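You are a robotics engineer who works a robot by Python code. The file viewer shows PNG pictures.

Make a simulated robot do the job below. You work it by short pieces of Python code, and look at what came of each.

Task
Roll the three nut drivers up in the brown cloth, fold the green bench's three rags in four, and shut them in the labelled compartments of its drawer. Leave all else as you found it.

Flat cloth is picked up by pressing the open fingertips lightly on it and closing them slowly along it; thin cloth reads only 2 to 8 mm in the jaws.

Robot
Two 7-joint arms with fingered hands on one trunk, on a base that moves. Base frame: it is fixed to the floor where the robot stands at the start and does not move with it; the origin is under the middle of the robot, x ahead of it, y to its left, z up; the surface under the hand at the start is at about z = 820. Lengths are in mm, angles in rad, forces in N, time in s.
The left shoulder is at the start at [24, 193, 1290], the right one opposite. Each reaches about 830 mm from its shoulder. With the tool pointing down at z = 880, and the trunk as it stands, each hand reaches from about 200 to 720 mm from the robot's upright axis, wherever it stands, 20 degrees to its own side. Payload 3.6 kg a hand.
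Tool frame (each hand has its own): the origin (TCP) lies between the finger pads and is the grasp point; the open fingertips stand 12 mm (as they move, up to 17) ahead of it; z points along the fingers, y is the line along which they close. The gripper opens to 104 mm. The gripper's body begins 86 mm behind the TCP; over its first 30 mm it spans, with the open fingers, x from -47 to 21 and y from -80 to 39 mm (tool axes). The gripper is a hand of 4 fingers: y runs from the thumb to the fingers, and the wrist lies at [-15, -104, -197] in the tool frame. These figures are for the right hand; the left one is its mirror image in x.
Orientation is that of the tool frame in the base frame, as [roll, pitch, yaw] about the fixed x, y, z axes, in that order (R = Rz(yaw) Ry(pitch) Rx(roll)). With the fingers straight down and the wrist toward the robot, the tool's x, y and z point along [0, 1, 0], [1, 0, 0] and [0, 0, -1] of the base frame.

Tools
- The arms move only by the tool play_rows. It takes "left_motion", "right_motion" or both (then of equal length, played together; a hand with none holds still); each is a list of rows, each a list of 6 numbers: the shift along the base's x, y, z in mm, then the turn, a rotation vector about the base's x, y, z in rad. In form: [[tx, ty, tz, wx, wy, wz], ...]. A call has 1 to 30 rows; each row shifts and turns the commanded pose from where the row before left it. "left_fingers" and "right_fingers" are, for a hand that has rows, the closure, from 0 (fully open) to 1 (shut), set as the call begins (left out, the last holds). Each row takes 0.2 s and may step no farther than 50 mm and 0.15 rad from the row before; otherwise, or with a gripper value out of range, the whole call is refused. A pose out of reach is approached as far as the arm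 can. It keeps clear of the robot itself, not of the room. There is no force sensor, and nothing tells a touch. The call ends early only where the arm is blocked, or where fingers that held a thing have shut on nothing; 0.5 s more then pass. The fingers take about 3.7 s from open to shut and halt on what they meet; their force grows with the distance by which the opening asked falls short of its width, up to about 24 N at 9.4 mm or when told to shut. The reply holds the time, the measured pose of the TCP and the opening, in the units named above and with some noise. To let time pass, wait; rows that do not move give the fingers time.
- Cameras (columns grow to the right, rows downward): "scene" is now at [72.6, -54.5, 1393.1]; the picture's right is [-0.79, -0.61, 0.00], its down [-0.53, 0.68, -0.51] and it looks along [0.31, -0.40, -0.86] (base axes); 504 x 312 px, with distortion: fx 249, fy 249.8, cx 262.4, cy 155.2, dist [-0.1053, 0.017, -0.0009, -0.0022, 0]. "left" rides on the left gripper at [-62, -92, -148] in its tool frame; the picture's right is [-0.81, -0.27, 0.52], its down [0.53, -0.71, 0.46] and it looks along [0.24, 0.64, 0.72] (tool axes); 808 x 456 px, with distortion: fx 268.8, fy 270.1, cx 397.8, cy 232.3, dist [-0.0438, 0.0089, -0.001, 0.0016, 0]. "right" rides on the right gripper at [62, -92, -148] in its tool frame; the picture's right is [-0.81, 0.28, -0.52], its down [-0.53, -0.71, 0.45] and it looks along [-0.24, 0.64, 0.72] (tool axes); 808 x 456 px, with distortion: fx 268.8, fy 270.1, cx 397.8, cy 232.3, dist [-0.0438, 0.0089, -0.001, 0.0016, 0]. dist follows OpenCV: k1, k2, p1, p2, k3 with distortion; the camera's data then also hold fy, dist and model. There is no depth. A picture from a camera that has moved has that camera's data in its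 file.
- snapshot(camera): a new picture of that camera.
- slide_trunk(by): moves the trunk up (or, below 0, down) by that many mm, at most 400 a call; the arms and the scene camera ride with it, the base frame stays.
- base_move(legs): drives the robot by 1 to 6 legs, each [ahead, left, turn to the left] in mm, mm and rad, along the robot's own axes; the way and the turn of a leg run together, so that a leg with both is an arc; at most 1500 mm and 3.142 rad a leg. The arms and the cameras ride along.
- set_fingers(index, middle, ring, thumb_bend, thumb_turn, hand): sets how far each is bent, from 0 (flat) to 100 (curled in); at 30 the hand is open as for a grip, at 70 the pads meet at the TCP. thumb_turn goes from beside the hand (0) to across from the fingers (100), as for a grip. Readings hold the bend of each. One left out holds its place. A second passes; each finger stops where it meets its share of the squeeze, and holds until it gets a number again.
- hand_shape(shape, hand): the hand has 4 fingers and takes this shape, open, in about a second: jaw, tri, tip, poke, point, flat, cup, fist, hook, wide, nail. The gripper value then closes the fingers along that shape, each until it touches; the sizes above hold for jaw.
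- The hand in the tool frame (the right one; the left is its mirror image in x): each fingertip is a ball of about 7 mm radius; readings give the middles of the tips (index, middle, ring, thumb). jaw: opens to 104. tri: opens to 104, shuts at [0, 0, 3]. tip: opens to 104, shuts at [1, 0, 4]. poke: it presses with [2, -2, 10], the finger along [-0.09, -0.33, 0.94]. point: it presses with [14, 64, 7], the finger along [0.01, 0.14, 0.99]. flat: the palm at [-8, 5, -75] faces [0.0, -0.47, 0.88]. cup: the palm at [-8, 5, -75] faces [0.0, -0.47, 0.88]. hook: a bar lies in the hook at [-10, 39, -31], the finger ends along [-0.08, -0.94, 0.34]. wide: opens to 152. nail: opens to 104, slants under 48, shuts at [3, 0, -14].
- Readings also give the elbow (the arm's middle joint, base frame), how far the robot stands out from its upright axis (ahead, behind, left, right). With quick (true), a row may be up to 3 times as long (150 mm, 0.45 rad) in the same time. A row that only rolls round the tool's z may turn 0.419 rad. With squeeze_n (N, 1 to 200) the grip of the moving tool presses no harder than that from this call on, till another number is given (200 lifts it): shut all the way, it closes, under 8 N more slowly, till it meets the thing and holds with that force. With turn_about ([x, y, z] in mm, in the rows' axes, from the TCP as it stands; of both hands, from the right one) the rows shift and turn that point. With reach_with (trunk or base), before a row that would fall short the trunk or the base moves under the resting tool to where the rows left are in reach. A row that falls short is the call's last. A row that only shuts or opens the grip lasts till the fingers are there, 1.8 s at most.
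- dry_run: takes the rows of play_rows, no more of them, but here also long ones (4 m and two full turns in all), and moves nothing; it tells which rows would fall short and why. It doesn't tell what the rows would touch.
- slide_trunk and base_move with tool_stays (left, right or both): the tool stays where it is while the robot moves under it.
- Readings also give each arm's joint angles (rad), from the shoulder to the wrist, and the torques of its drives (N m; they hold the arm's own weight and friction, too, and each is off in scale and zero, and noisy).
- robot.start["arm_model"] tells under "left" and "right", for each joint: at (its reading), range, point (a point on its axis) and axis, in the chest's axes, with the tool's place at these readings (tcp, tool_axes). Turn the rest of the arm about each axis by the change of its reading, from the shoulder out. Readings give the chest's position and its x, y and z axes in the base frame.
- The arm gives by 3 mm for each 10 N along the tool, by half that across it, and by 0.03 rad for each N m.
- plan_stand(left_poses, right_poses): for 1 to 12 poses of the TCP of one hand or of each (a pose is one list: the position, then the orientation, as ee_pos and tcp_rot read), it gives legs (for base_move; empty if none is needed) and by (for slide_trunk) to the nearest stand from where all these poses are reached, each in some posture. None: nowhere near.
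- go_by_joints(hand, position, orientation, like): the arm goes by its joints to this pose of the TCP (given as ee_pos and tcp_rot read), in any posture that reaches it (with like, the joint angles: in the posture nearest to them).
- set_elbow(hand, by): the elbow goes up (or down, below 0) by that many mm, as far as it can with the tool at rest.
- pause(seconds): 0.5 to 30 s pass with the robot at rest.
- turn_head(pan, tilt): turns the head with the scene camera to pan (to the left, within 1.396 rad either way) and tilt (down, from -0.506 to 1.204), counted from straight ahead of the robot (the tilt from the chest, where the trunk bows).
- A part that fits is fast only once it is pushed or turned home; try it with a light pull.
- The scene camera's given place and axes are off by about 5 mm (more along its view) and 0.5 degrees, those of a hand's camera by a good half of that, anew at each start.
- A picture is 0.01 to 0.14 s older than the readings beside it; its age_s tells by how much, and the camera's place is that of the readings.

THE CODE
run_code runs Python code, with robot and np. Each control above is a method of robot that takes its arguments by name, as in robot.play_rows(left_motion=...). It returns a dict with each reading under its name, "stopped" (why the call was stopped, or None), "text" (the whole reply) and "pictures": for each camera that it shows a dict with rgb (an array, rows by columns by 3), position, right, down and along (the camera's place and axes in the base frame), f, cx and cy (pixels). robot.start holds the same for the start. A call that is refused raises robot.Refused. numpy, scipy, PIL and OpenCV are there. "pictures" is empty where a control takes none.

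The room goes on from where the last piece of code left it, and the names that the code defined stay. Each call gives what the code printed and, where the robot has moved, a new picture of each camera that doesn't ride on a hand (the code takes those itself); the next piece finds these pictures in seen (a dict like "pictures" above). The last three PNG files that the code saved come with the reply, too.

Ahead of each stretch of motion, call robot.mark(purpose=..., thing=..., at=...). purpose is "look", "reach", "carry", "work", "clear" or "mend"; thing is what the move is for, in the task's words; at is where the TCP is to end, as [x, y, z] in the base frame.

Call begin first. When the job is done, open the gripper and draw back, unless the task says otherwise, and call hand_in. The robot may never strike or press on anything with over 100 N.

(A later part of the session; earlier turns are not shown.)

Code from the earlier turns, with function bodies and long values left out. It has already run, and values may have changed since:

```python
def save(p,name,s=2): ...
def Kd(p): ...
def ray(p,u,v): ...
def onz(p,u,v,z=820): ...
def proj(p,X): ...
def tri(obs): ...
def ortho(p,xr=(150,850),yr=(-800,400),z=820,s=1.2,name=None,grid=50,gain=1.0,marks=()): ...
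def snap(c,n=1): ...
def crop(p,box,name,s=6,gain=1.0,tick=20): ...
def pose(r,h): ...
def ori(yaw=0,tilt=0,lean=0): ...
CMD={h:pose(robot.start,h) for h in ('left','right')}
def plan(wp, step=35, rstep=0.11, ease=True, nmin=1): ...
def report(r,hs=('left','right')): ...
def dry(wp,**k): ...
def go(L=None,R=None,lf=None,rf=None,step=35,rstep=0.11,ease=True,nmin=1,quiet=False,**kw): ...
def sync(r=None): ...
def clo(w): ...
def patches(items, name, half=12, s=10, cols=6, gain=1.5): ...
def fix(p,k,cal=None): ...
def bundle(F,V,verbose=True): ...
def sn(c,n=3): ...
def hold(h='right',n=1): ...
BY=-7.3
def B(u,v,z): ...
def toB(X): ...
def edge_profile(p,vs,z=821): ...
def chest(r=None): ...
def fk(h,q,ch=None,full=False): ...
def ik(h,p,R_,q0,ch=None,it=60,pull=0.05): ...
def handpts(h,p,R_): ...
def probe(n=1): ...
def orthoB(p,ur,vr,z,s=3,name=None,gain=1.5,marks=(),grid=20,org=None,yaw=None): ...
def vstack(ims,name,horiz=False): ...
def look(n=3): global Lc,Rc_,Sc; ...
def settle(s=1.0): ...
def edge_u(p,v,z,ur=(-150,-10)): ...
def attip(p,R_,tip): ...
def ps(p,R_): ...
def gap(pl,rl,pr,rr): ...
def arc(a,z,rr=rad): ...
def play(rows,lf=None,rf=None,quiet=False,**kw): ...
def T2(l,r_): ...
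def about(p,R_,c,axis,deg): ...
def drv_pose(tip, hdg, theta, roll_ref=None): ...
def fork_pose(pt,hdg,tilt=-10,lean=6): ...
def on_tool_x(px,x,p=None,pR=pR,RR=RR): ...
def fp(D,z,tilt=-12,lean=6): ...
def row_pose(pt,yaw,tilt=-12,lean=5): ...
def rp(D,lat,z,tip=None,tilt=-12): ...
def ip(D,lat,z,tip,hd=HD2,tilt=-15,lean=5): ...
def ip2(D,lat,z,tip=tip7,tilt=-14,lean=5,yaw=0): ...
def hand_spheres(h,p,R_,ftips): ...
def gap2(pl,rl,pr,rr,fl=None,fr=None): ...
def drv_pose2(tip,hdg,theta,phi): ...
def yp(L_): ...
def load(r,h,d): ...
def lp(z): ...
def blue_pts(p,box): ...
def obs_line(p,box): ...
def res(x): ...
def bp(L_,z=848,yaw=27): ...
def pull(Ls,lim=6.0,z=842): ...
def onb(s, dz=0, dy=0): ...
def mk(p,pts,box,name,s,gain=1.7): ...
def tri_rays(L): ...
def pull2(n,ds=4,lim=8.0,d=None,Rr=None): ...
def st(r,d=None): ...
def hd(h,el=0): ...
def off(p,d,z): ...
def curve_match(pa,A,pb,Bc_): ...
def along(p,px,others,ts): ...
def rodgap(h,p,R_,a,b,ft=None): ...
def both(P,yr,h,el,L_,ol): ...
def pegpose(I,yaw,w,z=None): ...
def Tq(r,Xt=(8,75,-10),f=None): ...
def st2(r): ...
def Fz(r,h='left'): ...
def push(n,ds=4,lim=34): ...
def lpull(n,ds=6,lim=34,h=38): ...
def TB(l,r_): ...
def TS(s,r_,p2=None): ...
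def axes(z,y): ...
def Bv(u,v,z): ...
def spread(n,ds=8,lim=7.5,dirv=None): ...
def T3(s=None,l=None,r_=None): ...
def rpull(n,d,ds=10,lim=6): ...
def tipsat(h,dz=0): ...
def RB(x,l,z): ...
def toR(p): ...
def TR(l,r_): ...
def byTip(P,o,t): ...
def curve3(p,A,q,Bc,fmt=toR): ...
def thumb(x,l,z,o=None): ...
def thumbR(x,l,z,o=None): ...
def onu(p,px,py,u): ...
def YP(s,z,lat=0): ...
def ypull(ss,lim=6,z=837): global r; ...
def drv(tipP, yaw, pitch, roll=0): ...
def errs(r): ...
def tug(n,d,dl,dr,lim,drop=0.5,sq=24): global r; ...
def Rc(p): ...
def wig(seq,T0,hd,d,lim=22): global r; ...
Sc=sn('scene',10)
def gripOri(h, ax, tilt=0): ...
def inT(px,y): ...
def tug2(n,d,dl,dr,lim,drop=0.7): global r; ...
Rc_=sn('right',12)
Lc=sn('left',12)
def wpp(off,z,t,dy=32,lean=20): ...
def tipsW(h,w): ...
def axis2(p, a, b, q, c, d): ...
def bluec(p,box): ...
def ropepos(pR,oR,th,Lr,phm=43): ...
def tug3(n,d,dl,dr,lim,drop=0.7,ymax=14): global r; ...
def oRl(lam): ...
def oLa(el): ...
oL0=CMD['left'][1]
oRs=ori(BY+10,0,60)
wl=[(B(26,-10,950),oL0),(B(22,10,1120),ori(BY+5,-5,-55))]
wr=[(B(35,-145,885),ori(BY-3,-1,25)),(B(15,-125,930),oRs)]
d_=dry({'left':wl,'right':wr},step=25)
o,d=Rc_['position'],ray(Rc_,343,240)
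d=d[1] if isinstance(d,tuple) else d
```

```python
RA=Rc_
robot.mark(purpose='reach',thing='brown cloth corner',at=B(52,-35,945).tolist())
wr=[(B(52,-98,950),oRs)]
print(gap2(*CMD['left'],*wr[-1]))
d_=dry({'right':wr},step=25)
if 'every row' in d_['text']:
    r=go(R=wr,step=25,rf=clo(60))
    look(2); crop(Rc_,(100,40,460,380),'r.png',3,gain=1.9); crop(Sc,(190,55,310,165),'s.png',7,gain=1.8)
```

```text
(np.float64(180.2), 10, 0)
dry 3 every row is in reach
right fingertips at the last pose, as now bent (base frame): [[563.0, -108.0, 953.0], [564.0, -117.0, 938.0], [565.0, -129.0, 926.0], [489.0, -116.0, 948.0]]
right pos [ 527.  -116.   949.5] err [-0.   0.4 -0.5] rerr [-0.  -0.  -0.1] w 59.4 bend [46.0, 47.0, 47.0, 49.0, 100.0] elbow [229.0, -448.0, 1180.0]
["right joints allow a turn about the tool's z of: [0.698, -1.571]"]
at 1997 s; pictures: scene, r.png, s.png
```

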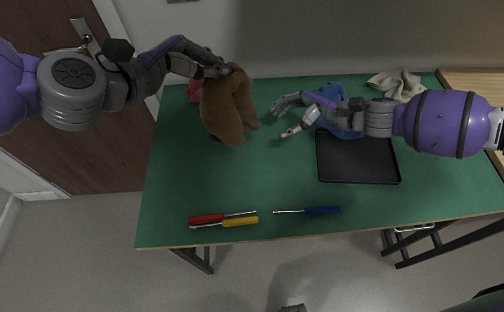

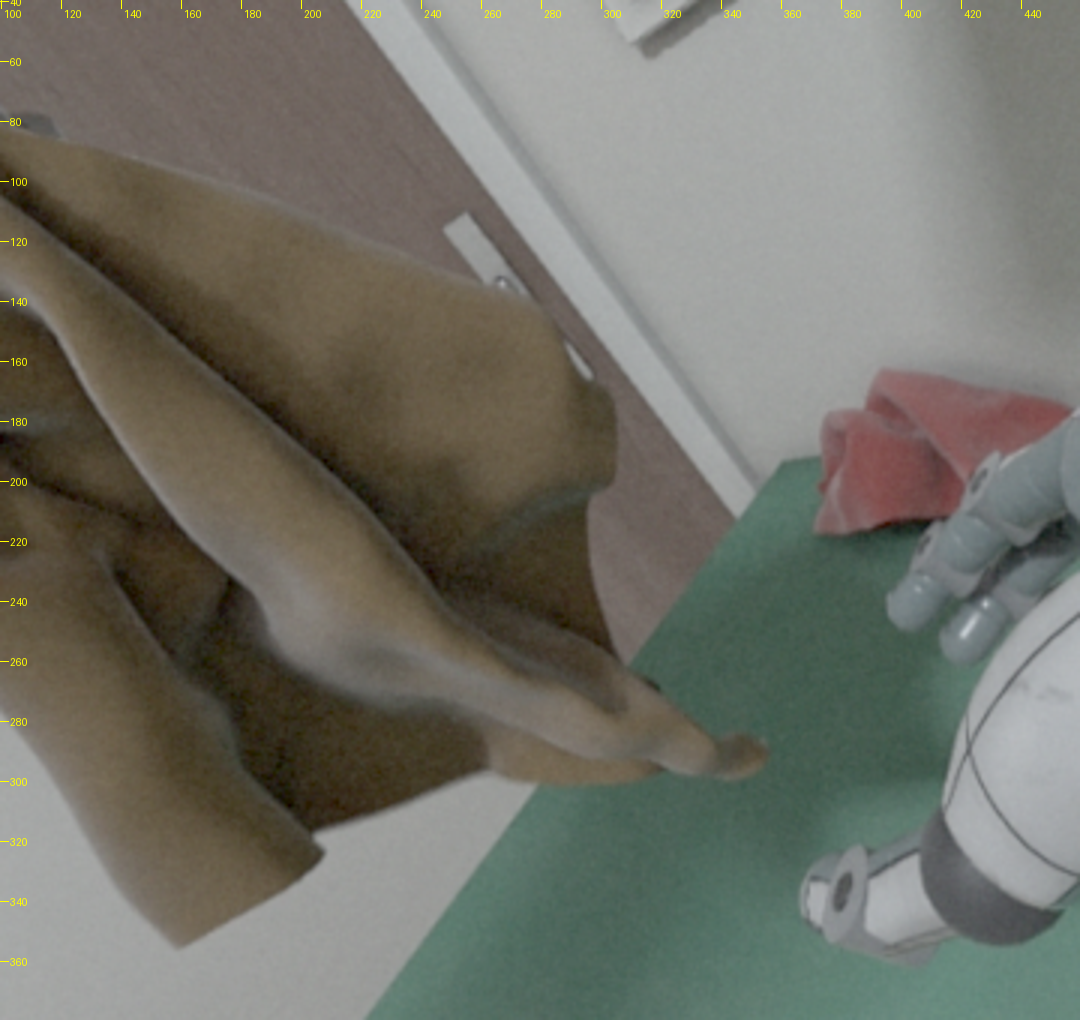

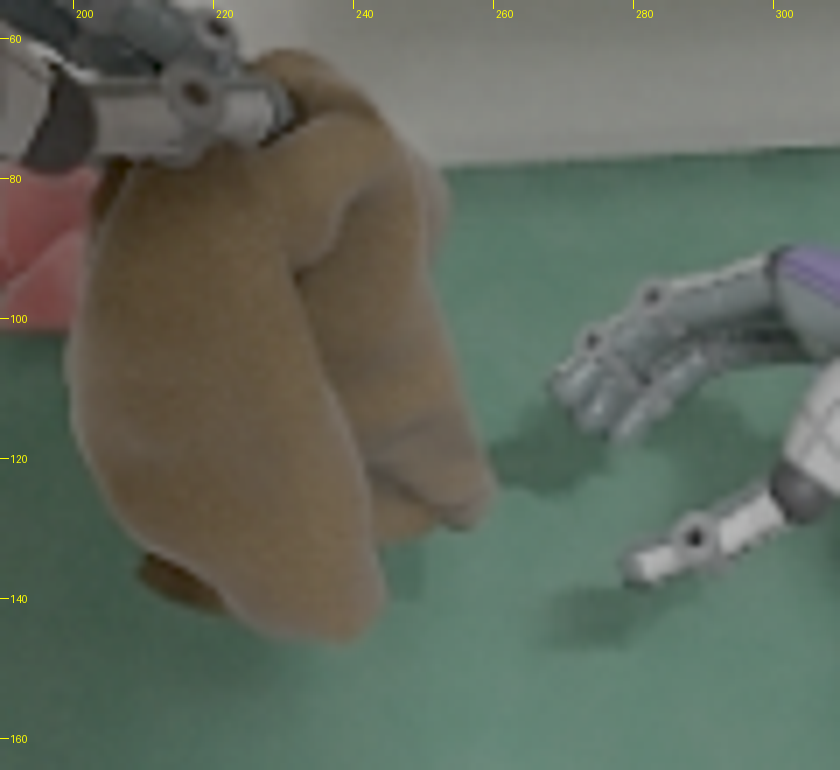

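```python
for n,a,b in [('tip',(342.5,238.5),(356,289)),('knee',(324,243),(337,298)),('fork',(300,222),(308,275)),('lobe',(205,192),(195,248)),('B',(170,278),(160,356)),('B2',(212,256),(208,323)),('D',(261,243),(263,297))]:
    X,e=tri([(RA,*a),(Rc_,*b)]); print(n,toB(X).round(),np.round(e,1),np.round(proj(Sc,X)))
```

```text
tip [ 45. -52. 941.] [0.4 0.4] [258. 127.]
knee [ 29. -52. 953.] [0.6 0.6] [259. 129.]
fork [ 32. -37. 975.] [0.1 0.1] [252. 122.]
lobe [   5.   -7. 1035.] [1.3 1.3] [235. 113.]
B [ -53.  -13. 1008.] [0.1 0.1] [240. 145.]
B2 [ -27.  -14. 1000.] [0.2 0.2] [241. 137.]
D [  7.  -5. 977.] [0.4 0.4] [237. 132.]
at 1997 s; pictures: none, as the robot has not moved
```

```python
wr=[(B(36,-72,962),oRs),(B(32,-43,957),oRs)]
print(gap2(*CMD['left'],*wr[-1]))
d_=dry({'right':wr},step=25)
if 'every row' in d_['text']:
    r=go(R=wr,step=20,rf=clo(44),squeeze_n=18)
    look(2); crop(Rc_,(280,170,480,370),'r.png',4,gain=1.9); crop(Sc,(210,85,310,165),'s.png',8,gain=1.8)
```

```text
(np.float64(140.4), 10, 1)
dry 3 every row is in reach
right fingertips at the last pose, as now bent (base frame): [[551.0, -51.0, 960.0], [551.0, -60.0, 945.0], [553.0, -71.0, 933.0], [476.0, -58.0, 955.0]]
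right pos [513.4 -59.3 956.9] err [-0.8  0.  -0.1] rerr [-0.  -0.1 -0.1] w 43.1 bend [53.0, 53.0, 53.0, 53.0, 100.0] elbow [240.0, -435.0, 1166.0]
["right joints allow a turn about the tool's z of: [1.047, -6.283]"]
at 1999 s; pictures: scene, r.png, s.png
```

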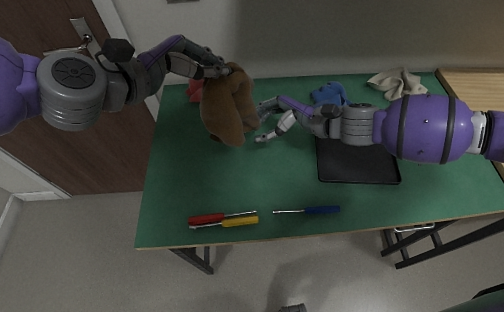

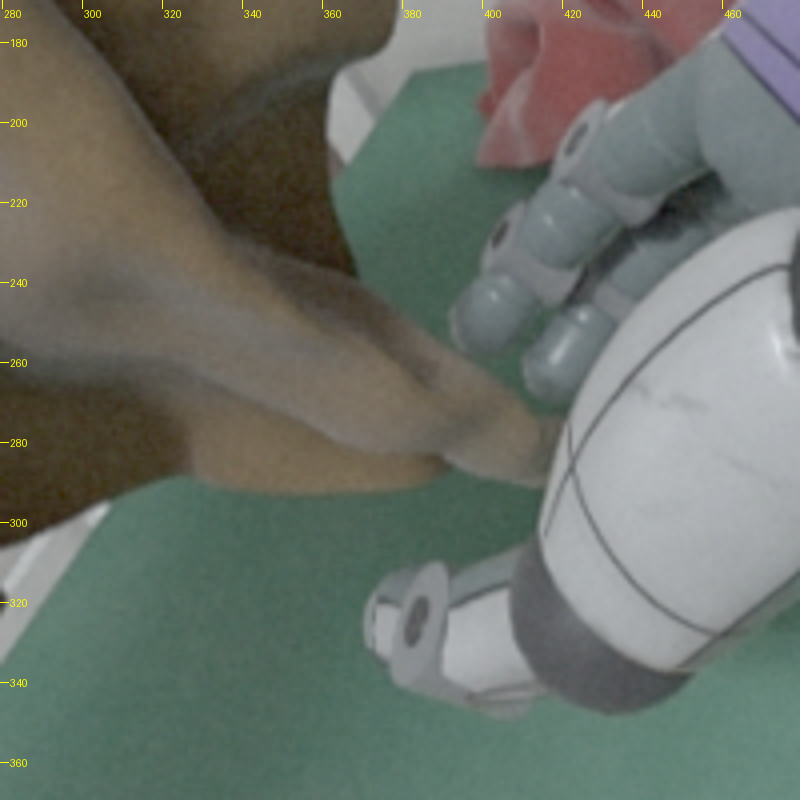

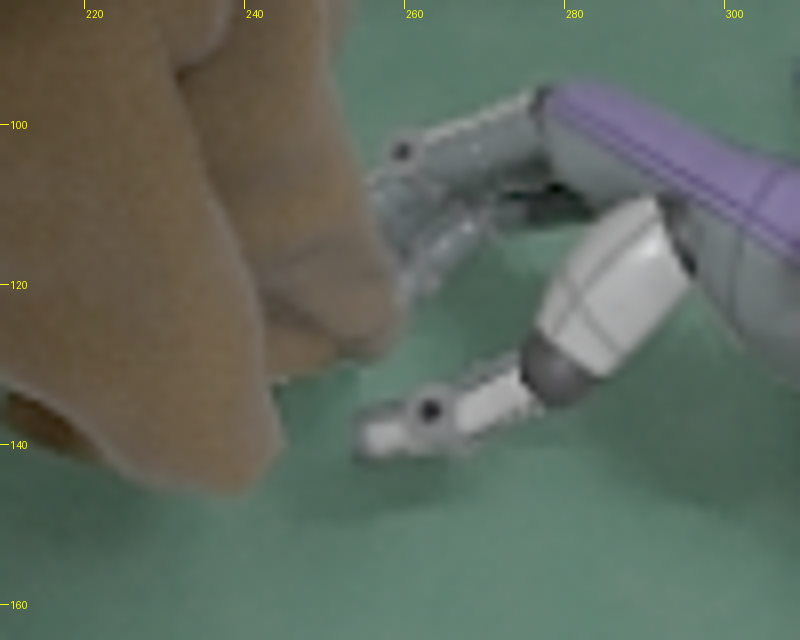

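```python
X,e=tri([(RA,310,240),(Rc_,391,284)]); print(toB(X).round(),e, CMD['right'][1].inv().apply(X-CMD['right'][0]).round())
r=play(hold('right',1),rf=1.0,squeeze_n=20)
r=play(hold('right',3),rf=1.0,squeeze_n=20)
print(r['right_fingertips'])
look(2); crop(Rc_,(280,170,480,370),'r.png',4,gain=1.9); crop(Sc,(210,85,310,165),'s.png',8,gain=1.8)
```

```text
[ 27. -39. 959.] [0.3, 0.3] [ 4. -4.  4.]
right pos [513.6 -59.5 956.9] err [-0.6 -0.2 -0.1] rerr [-0.  -0.1 -0.1] w 0.0 bend [70.0, 71.0, 72.0, 70.0, 100.0] elbow [240.0, -435.0, 1166.0]
["right joints allow a turn about the tool's z of: [1.047, -6.283]"]
right pos [513.6 -59.4 956.9] err [-0.6 -0.1 -0.1] rerr [-0.  -0.1 -0.1] w 0.0 bend [70.0, 71.0, 72.0, 70.0, 100.0] elbow [240.0, -435.0, 1166.0]
["right joints allow a turn about the tool's z of: [1.047, -6.283]"]
[[5.9, 2.2, 3.6], [-10.6, 0.8, 3.8], [-28.2, -1.3, 0.0], [-0.9, -9.9, 4.1]]
at 2002 s; pictures: scene, r.png, s.png
```

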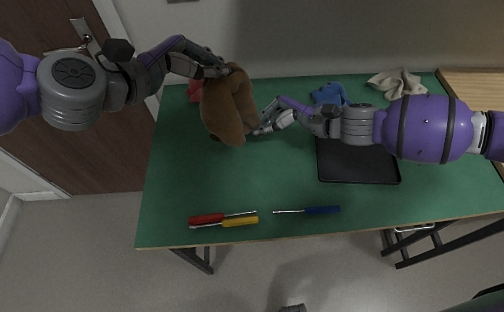

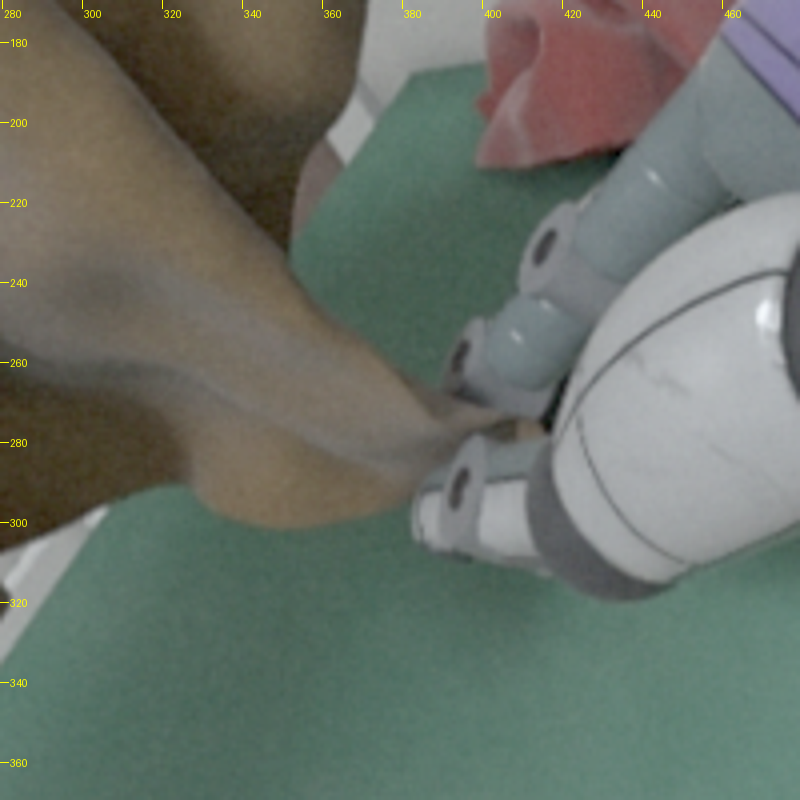

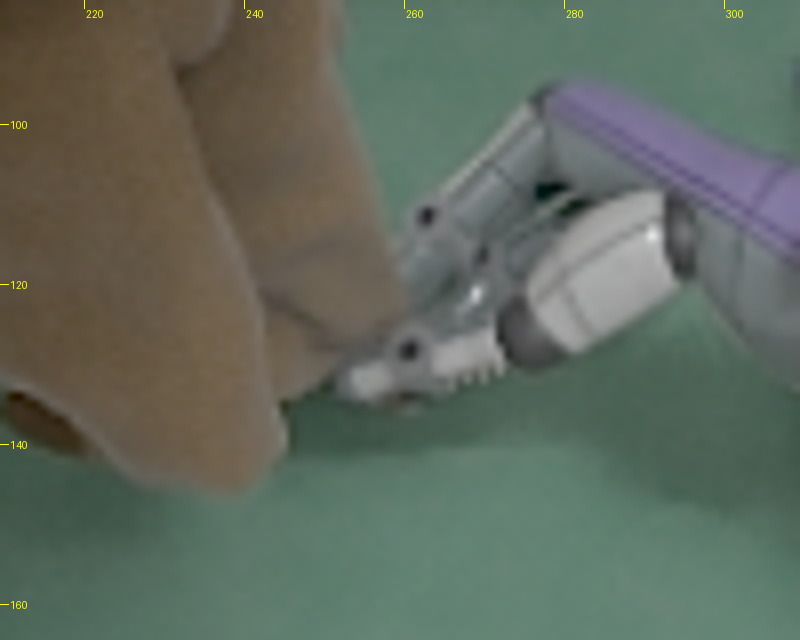

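```python
robot.mark(purpose='work',thing='brown cloth',at=B(-30,0,1235).tolist())
oLs=ori(BY-5,0,-65); oRh=ori(BY+10,-10,55)
wl=[(B(18,50,1090),ori(BY+3,-3,-58)),(B(5,75,1030),oLs)]
wr=[(B(15,-60,1040),oRs),(B(-10,-45,1140),oRh)]
print([gap2(*a,*b) for a,b in zip(wl,wr)])
wl2=[(B(0,130,1025),oLs),(B(-25,165,1000),oLs)]
wr2=[(B(-18,-35,1170),oRh),(B(-30,0,1240),oRh)]
print([gap2(*a,*b) for a,b in zip(wl2,wr2)])
d_=dry({'left':wl+wl2,'right':wr+wr2},step=25)
if 'every row' in d_['text']:
    r=go(L=wl,R=wr,step=25,quiet=True)
    look(1); crop(Sc,(150,40,330,200),'a.png',4,gain=1.8)
    r=play(hold('left',1),lf=clo(50),quiet=True)
    r=go(L=wl2,R=wr2,step=22,lf=clo(60))
    robot.pause(seconds=5)
    look(2); save(Lc,'l.png',1); crop(Sc,(120,0,330,200),'s.png',4,gain=1.8)
```

```text
[(np.float64(95.2), 0, 0), (np.float64(132.1), 33, 5)]
[(np.float64(189.2), 33, 5), (np.float64(255.9), 33, 10)]
dry 15 every row is in reach
left fingertips at the last pose, as now bent (base frame): [[493.0, 144.0, 1003.0], [486.0, 157.0, 990.0], [487.0, 166.0, 976.0], [480.0, 149.0, 1009.0]]
right fingertips at the last pose, as now bent (base frame): [[459.0, -2.0, 1243.0], [461.0, -11.0, 1229.0], [462.0, -25.0, 1217.0], [449.0, -6.0, 1235.0]]
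left pos [ 483.8  154.6 1000.1] err [-0.3  0.4  0.1] rerr [-0.1 -0.1 -0.1] w 59.4 bend [47.0, 47.0, 47.0, 47.0, 100.0] elbow [169.0, 466.0, 1162.0]
right pos [ 458.2   -8.6 1239.8] err [ 0.1  0.2 -0.2] rerr [ 0.1 -0.1 -0.3] w 0.0 bend [70.0, 71.0, 72.0, 70.0, 100.0] elbow [243.0, -453.0, 1352.0]
["left joints allow a turn about the tool's z of: [1.745, -3.142]", "right joints allow a turn about the tool's z of: [2.618, -6.283]"]
at 2014 s; pictures: scene, a.png, l.png, s.png
```

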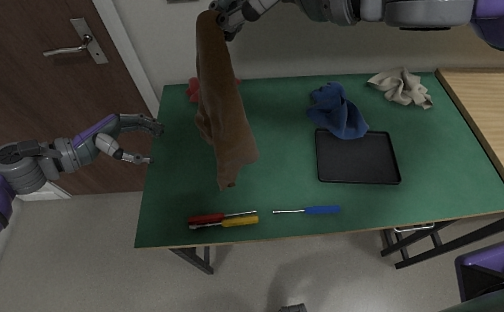

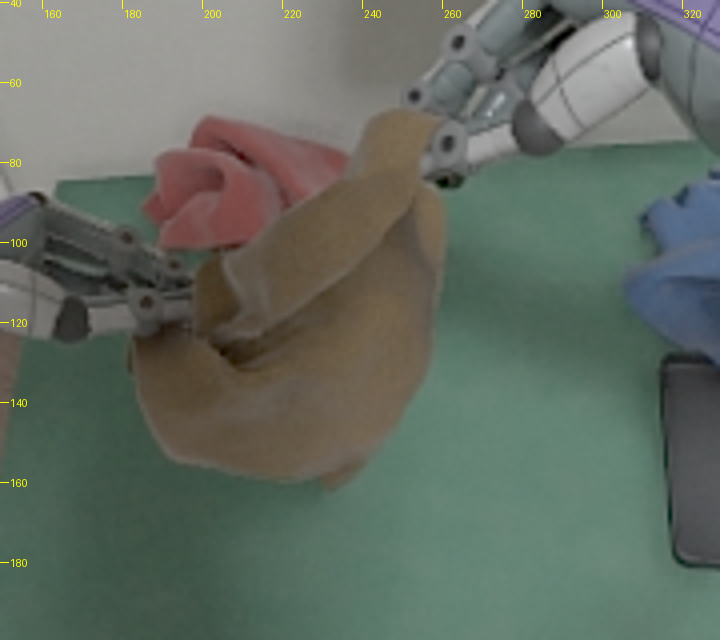

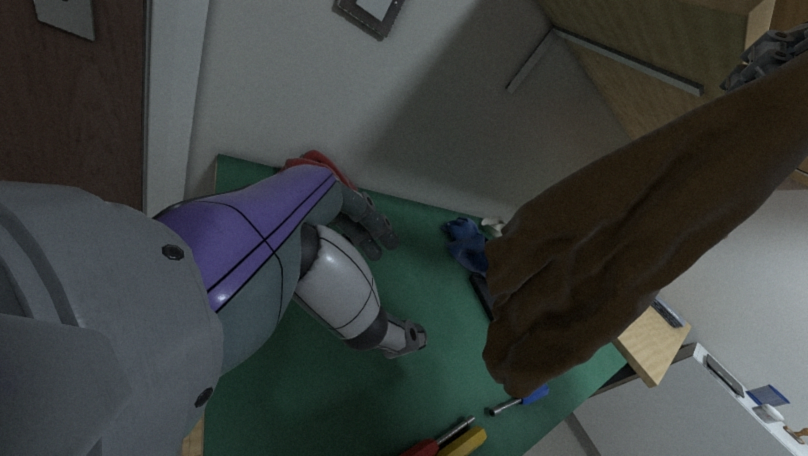

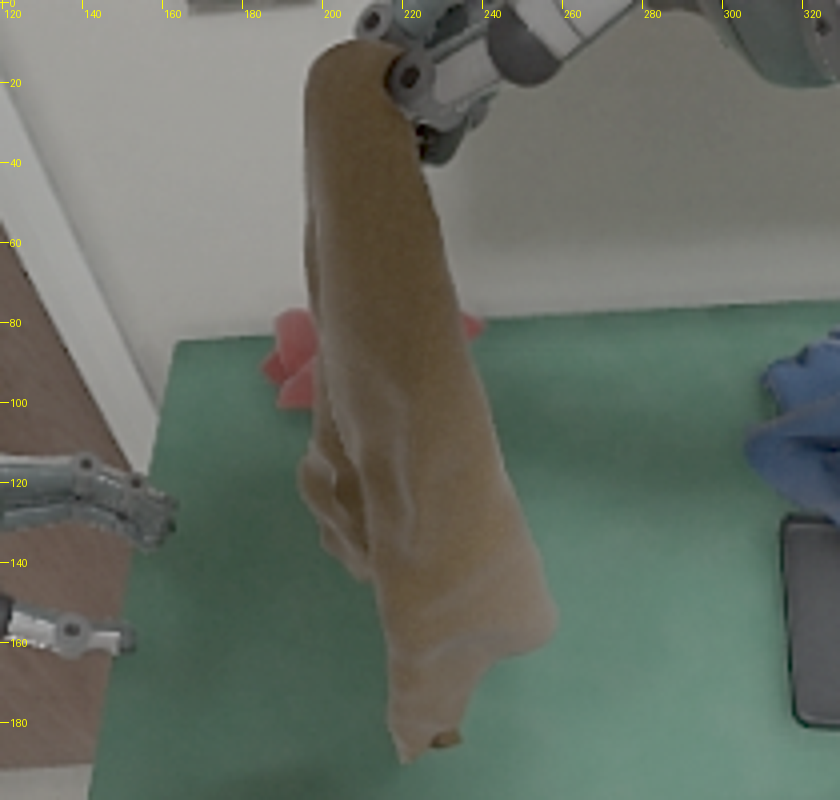

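```python
robot.pause(seconds=2)
look(4); crop(Lc,(460,130,740,410),'l.png',4,gain=2.4); crop(Sc,(180,90,270,200),'s.png',9,gain=1.9); crop(Rc_,(250,200,650,456),'r.png',2,gain=2.0)
```

```text
at 2016 s; pictures: scene, l.png, s.png, r.png
```

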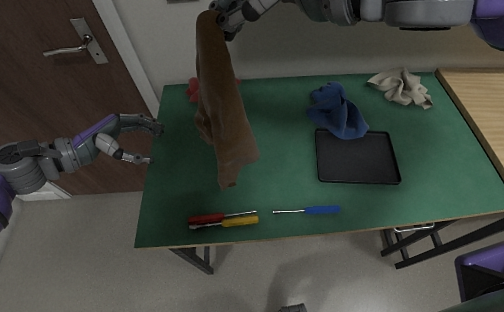

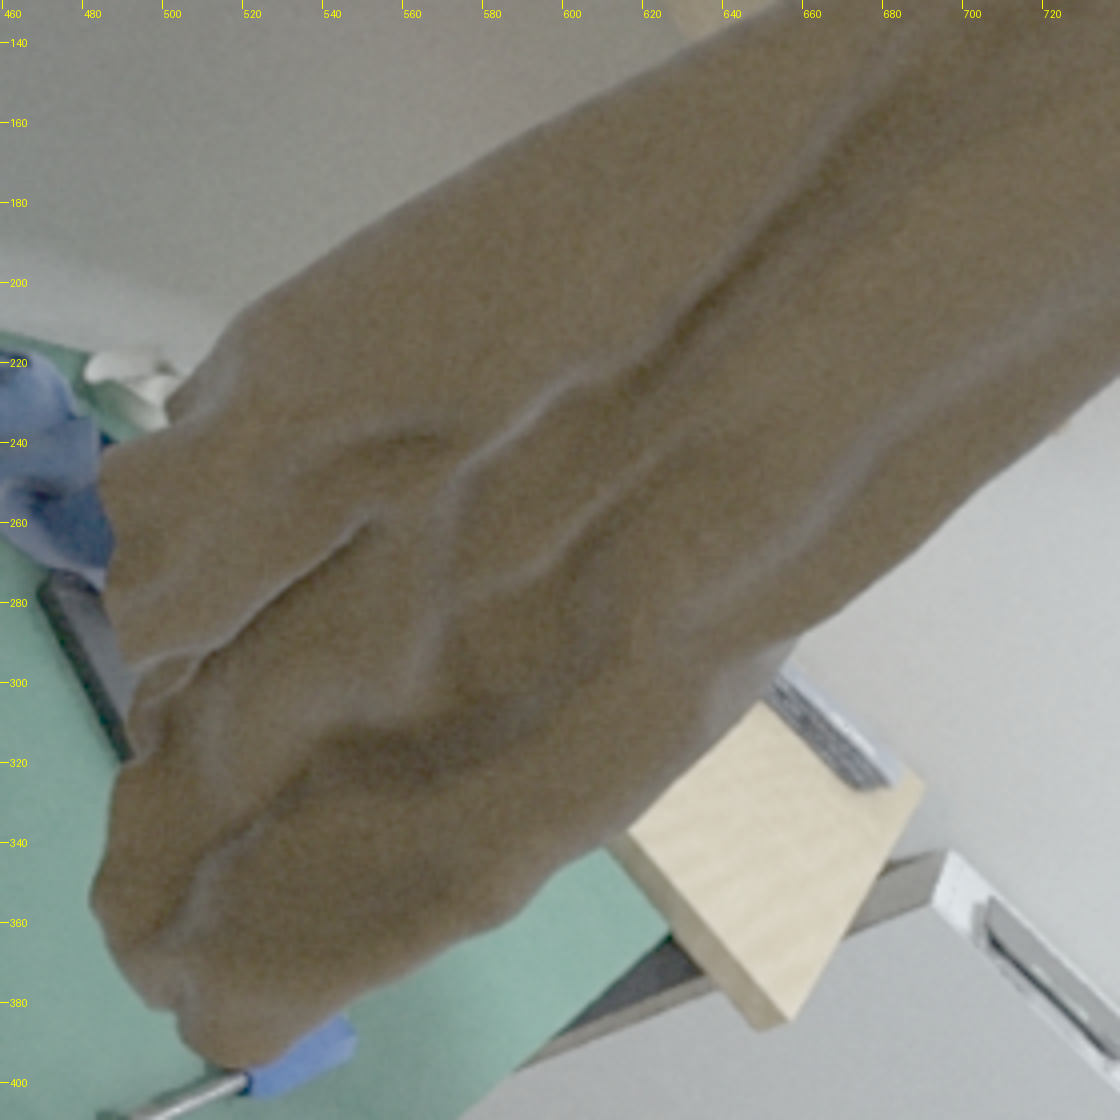

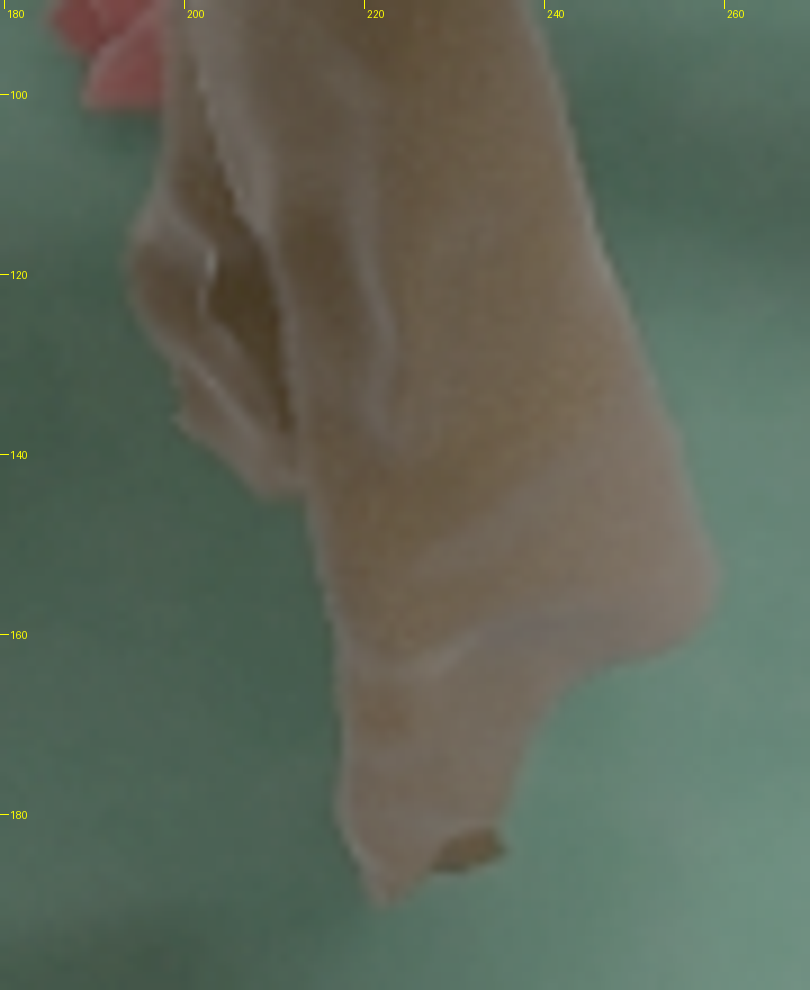

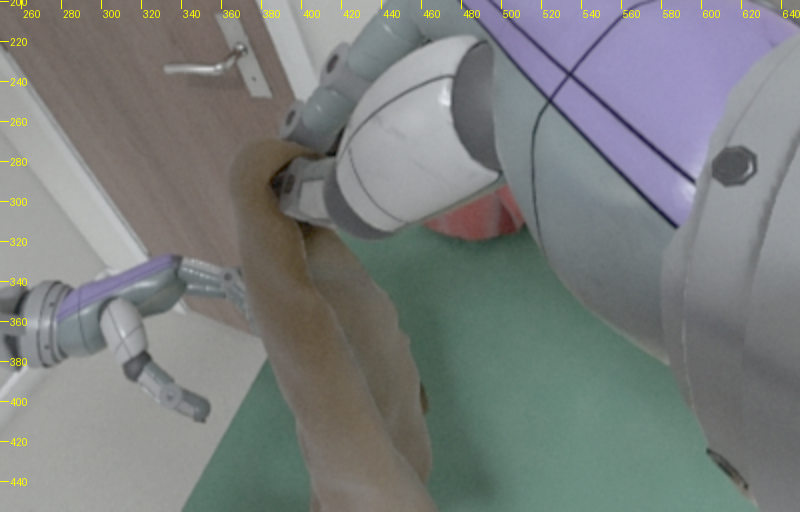

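```python
def T3r(s=None,l=None,r_=None):
    o=[(p,q[0],q[1]) for p,q in ((Sc,s),(Lc,l),(Rc_,r_)) if q is not None]
    X,e=tri(o); return toB(X).round(),np.round(e,1),round(np.linalg.norm(X-CMD['right'][0]))
sp=[(222,190),(235.5,184),(259,154),(199.5,136),(209,144.5),(194.5,119),(203,118)]
lp=[(517,396),(500,381),(482,354),(492,315),(484,246),(501,232),(520,210),(588,357),(553,258),(490,296)]
for s_ in sp:
    for l_ in lp:
        t=T3r(s_,l_)
        if t[1][0]<3.5: print(s_,l_,t)
```

```text
(222, 190) (517, 396) (array([-115.,   28.,  951.]), array([0.6, 0.6]), 303)
(235.5, 184) (500, 381) (array([-95.,   5., 926.]), array([2.2, 2.2]), 320)
(259, 154) (492, 315) (array([-23., -49., 927.]), array([0.9, 0.9]), 317)
(209, 144.5) (490, 296) (array([-35.,  50., 994.]), array([0.5, 0.5]), 251)
(194.5, 119) (484, 246) (array([  -2.,   73., 1030.]), array([2.6, 2.6]), 224)
(203, 118) (484, 246) (array([   5.,   58., 1024.]), array([2.5, 2.5]), 227)
at 2016 s; pictures: none, as the robot has not moved
```

```python
robot.mark(purpose='reach',thing='brown cloth second corner',at=B(-10,45,1000).tolist())
oRh2=ori(BY-35,-10,55); oL2=ori(BY+20,0,-65)
wl=[(B(-45,135,1000),oL2)]; wr=[(B(-30,0,1250),oRh2)]
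d_=dry({'left':wl,'right':wr},step=25)
if 'every row' in d_['text']:
    r=go(L=wl,R=wr,step=25,rstep=0.08)
    robot.pause(seconds=6)
    look(4); crop(Lc,(380,100,700,420),'l.png',3,gain=2.4); crop(Sc,(170,80,280,200),'s.png',8,gain=1.9); crop(Rc_,(250,200,650,456),'r.png',2,gain=2.0)
```

```text
dry 9 right hand would fall short: row 3, 4, 5, 6, 7, 8 (row 3: joint 4 at its end (1 is at the shoulder); short by 1.0 mm and 0.07 rad; no clear posture reaches the last pose from here; it does with the base -71.0 mm ahead and 71.0 to the left; it does with the tool turned by [-0.07, -0.14, -0.209] rad about the base axes; with reach_with the robot looks for a place from which the rows are in reach)
left fingertips at the last pose, as now bent (base frame): [[497.0, 130.0, 1004.0], [496.0, 137.0, 988.0], [494.0, 147.0, 976.0], [423.0, 116.0, 999.0]]
right fingertips at the last pose, as now bent (base frame): [[464.0, -5.0, 1253.0], [458.0, -13.0, 1239.0], [450.0, -23.0, 1227.0], [455.0, -2.0, 1245.0]]
at 2016 s; pictures: scene
```

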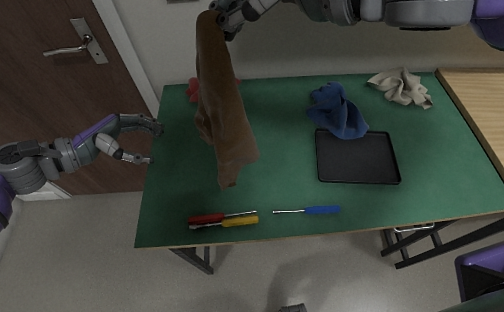

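```python
for P_ in [(20,20,1230),(35,40,1220),(50,50,1210)]:
    wl=[(B(P_[0]-15,P_[1]+135,P_[2]-250),oL2)]; wr=[(B(*P_),oRh2)]
    d_=dry({'left':wl,'right':wr},step=25)
    if 'every row' in d_['text']: break
print(P_)
if 'every row' in d_['text']:
    r=go(L=wl,R=wr,step=25,rstep=0.08)
    robot.pause(seconds=6)
    look(4); crop(Lc,(380,100,700,420),'l.png',3,gain=2.4); crop(Sc,(150,50,270,190),'s.png',7,gain=1.9); crop(Rc_,(250,200,650,456),'r.png',2,gain=2.0)
```

```text
dry 9 every row is in reach
left fingertips at the last pose, as now bent (base frame): [[550.0, 143.0, 984.0], [549.0, 150.0, 969.0], [546.0, 160.0, 956.0], [476.0, 130.0, 979.0]]
right fingertips at the last pose, as now bent (base frame): [[516.0, 9.0, 1233.0], [511.0, 1.0, 1219.0], [502.0, -9.0, 1208.0], [507.0, 12.0, 1226.0]]
(20, 20, 1230)
left pos [512.3 141.7 980.3] err [-0.3  1.2  0.3] rerr [ 0.1 -0.1 -0. ] w 59.4 bend [47.0, 47.0, 47.0, 47.0, 100.0] elbow [167.0, 470.0, 1167.0]
right pos [ 510.2    4.9 1230.2] err [-0.1  0.2  0.2] rerr [-0.1 -0.1 -0.1] w 0.0 bend [70.0, 71.0, 72.0, 70.0, 100.0] elbow [361.0, -322.0, 1343.0]
["left joints allow a turn about the tool's z of: [0.0, -0.175]", "right joints allow a turn about the tool's z of: [0.524, -6.283]"]
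at 2024 s; pictures: scene, l.png, s.png, r.png
```

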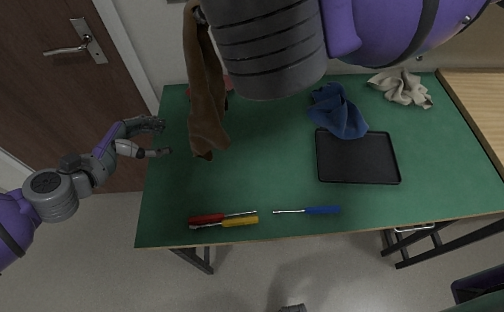

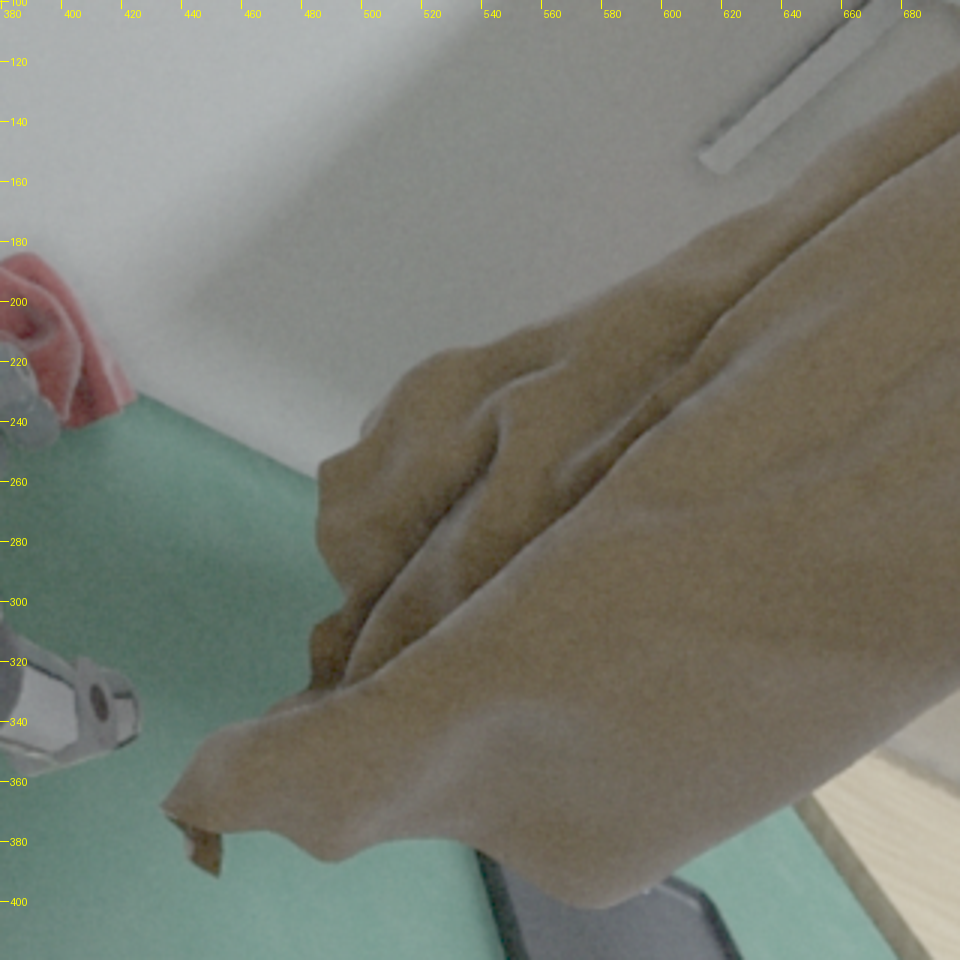

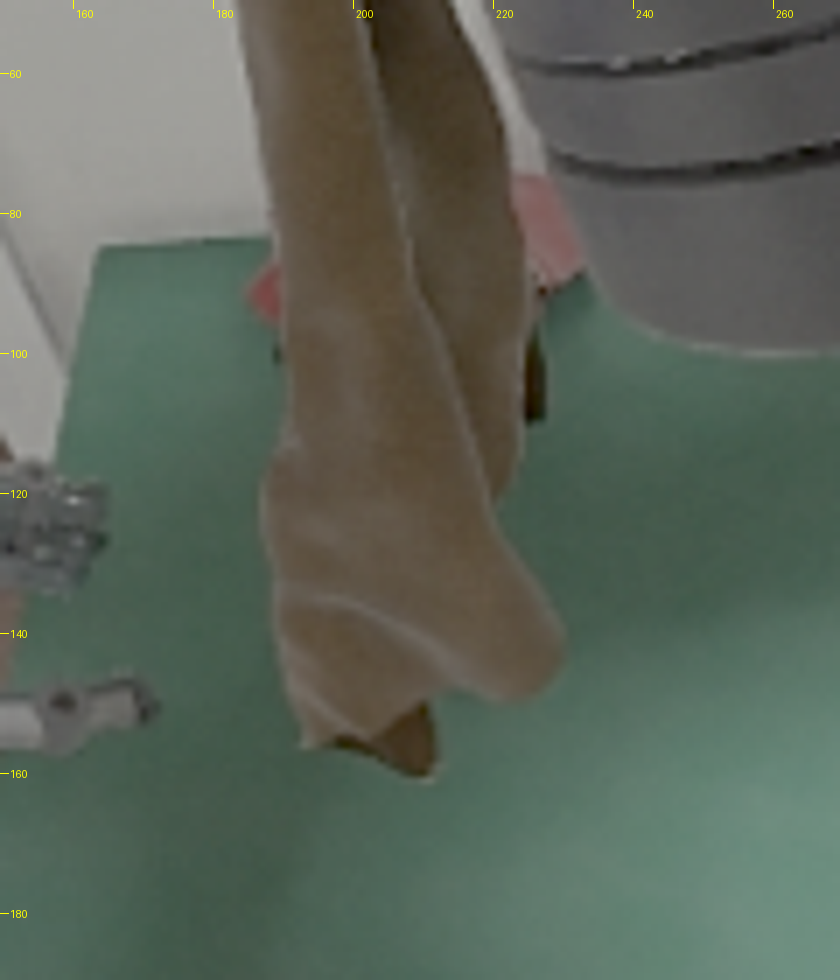

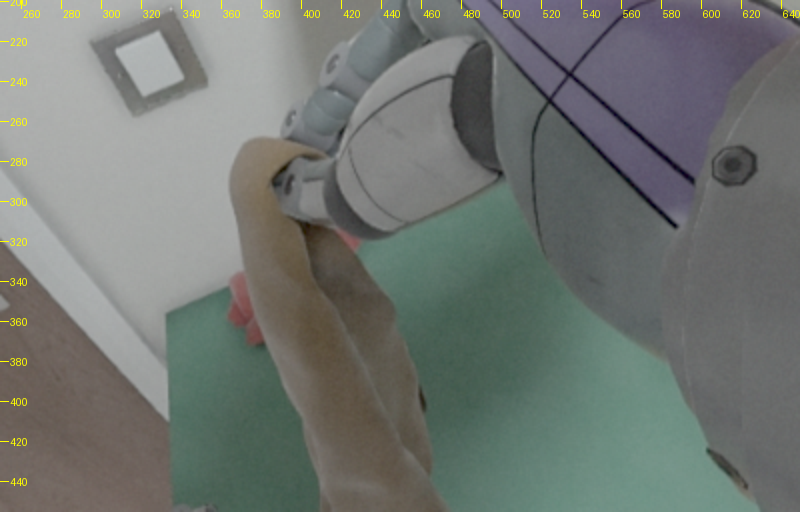

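```python
def moved(p,pa,ra,pb,rb):
    # camera p as carried by the rigid move that takes pose a to pose b
    Q=rb*ra.inv(); q=dict(p); q['position']=pb+Q.apply(np.array(p['position'])-pa)
    for k in ('right','down','along'): q[k]=Q.apply(np.array(p[k]))
    return q
L_old=moved(Lc,*CMD['left'],np.array([483.8,154.6,1000.1]),oLs)
Pold=(B(-30,0,1240),oRh)
L1=moved(L_old,*Pold,*CMD['right']); S1=moved(Sc,*Pold,*CMD['right'])
def TT(**k):
    cams=dict(s=Sc,l=Lc,r=Rc_,s1=S1,l1=L1)
    X,e=tri([(cams[c],*k[c]) for c in k]); return toB(X).round(),np.round(e,1),round(np.linalg.norm(X-CMD['right'][0])),{c:tuple(np.round(proj(cams[c],X)).astype(int).tolist()) for c in cams if c not in k}
print('low',TT(s=(210.5,161),l=(452,391)))
print('low2',TT(s=(193,156),l=(433,368)))
print('lobe',TT(s=(229,143),l=(578,402)))
print('P',TT(s1=(209,144.5),l1=(490,296)))
print('P',TT(l=(495,298),l1=(490,296)))
print('Q',TT(l=(487,254),l1=(484,246)))
print('Q2',TT(l=(486,279),l1=(486,279)))
print('Q3',TT(l=(547,236),l1=(553,258)))
print('dark',TT(s=(226,110),r=(463,406)))
```

```text
low (array([-25.,  61., 917.]), array([1.1, 1.1]), 319, {'r': (462, 514), 's1': (239, 183), 'l1': (503, 373)})
low2 (array([-23.,  96., 938.]), array([1., 1.]), 304, {'r': (429, 519), 's1': (225, 190), 'l1': (518, 394)})
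lobe (array([-41.,  10., 994.]), array([5.3, 5.3]), 244, {'r': (503, 492), 's1': (260, 151), 'l1': (564, 313)})
P (array([ 52.,  58., 983.]), array([0.4, 0.4]), 252, {'s': (208, 115), 'l': (486, 281), 'r': (427, 420)})
P (array([ 44.,  42., 974.]), array([0.4, 0.4]), 258, {'s': (216, 120), 'r': (443, 424), 's1': (218, 144)})
Q (array([  85.,   49., 1003.]), array([12.8, 12.8]), 238, {'s': (211, 98), 'r': (422, 385), 's1': (199, 127)})
Q2 (array([ 62.,  49., 983.]), array([5.9, 5.9]), 252, {'s': (213, 112), 'r': (432, 409), 's1': (209, 139)})
Q3 (array([  45.,   60., 1050.]), array([0.9, 0.9]), 186, {'s': (201, 95), 'r': (412, 400), 's1': (204, 125)})
dark (array([  32.,   12., 1018.]), array([1.4, 1.4]), 212, {'l': (559, 293), 's1': (231, 124), 'l1': (530, 261)})
at 2024 s; pictures: none, as the robot has not moved
```

```python
for P_,psi,ln,tl in [((-60,30,1220),65,20,-10),((-60,30,1220),55,30,-15),((-40,40,1200),75,15,-20),((-40,40,1200),60,20,-25)]:
    o_=ori(BY+psi,tl,ln); wr=[(B(-10,20,1228),ori(BY+15,-10,45)),(B(*P_),o_)]
    print(P_,psi,ln,tl,'wrist',toB(B(*P_)+o_.apply([-15,-104,-197])).round())
    d_=dry({'right':wr},step=25)
```

```text
(-60, 30, 1220) 65 20 -10 wrist [ -43. -126. 1379.]
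dry 19 every row is in reach
right fingertips at the last pose, as now bent (base frame): [[427.0, 30.0, 1219.0], [441.0, 22.0, 1213.0], [455.0, 11.0, 1210.0], [427.0, 18.0, 1214.0]]
(-60, 30, 1220) 55 30 -15 wrist [ -51. -151. 1351.]
dry 17 every row is in reach
right fingertips at the last pose, as now bent (base frame): [[428.0, 31.0, 1220.0], [440.0, 22.0, 1212.0], [452.0, 10.0, 1206.0], [426.0, 20.0, 1214.0]]
(-40, 40, 1200) 75 15 -20 wrist [ -19. -133. 1340.]
dry 20 every row is in reach
right fingertips at the last pose, as now bent (base frame): [[448.0, 37.0, 1198.0], [463.0, 32.0, 1194.0], [479.0, 23.0, 1193.0], [451.0, 26.0, 1193.0]]
(-40, 40, 1200) 60 20 -25 wrist [ -55. -148. 1319.]
dry 18 every row is in reach
right fingertips at the last pose, as now bent (base frame): [[449.0, 38.0, 1199.0], [463.0, 30.0, 1194.0], [476.0, 18.0, 1191.0], [449.0, 27.0, 1192.0]]
at 2024 s; pictures: scene
```

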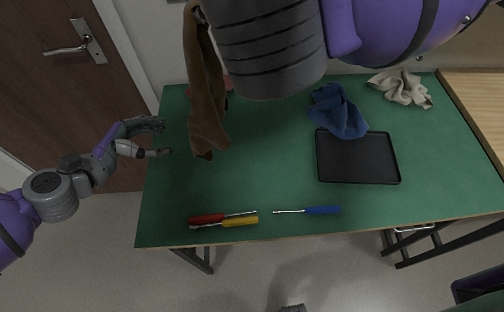

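```python
oRh3=ori(BY+62,-15,22); oL3=ori(BY-15,0,-65)
wr=[(B(-10,15,1228),ori(BY+15,-10,45)),(B(-50,20,1225),oRh3)]
wl=[(B(-5,180,982),ori(BY+5,0,-65)),(B(-25,175,985),oL3)]
d_=dry({'left':wl,'right':wr},step=25)
if 'every row' in d_['text']:
    r=go(L=wl,R=wr,step=25,rstep=0.09)
    robot.pause(seconds=6)
    look(4); crop(Lc,(400,100,740,440),'l.png',3,gain=2.4); crop(Sc,(150,50,270,210),'s.png',6,gain=1.9); crop(Rc_,(250,200,650,456),'r.png',2,gain=2.0)
```

```text
dry 18 every row is in reach
left fingertips at the last pose, as now bent (base frame): [[517.0, 145.0, 989.0], [520.0, 152.0, 974.0], [524.0, 162.0, 961.0], [449.0, 177.0, 984.0]]
right fingertips at the last pose, as now bent (base frame): [[436.0, 19.0, 1224.0], [449.0, 11.0, 1218.0], [463.0, 0.0, 1215.0], [436.0, 8.0, 1219.0]]
left pos [485.  164.6 984.8] err [-0.3  0.4 -0.2] rerr [-0.  -0.3 -0.1] w 59.4 bend [47.0, 47.0, 47.0, 47.0, 100.0] elbow [187.0, 441.9, 1129.0]
right pos [ 440.5   13.1 1225. ] err [-0.3 -0.5  0. ] rerr [ 0.5 -0.2  0.1] w 0.0 bend [70.0, 71.0, 72.0, 70.0, 100.0] elbow [290.0, -413.0, 1364.0]
["left joints allow a turn about the tool's z of: [1.222, -2.793]", "right joints allow a turn about the tool's z of: [3.316, -3.142]"]
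at 2035 s; pictures: scene, l.png, s.png, r.png
```

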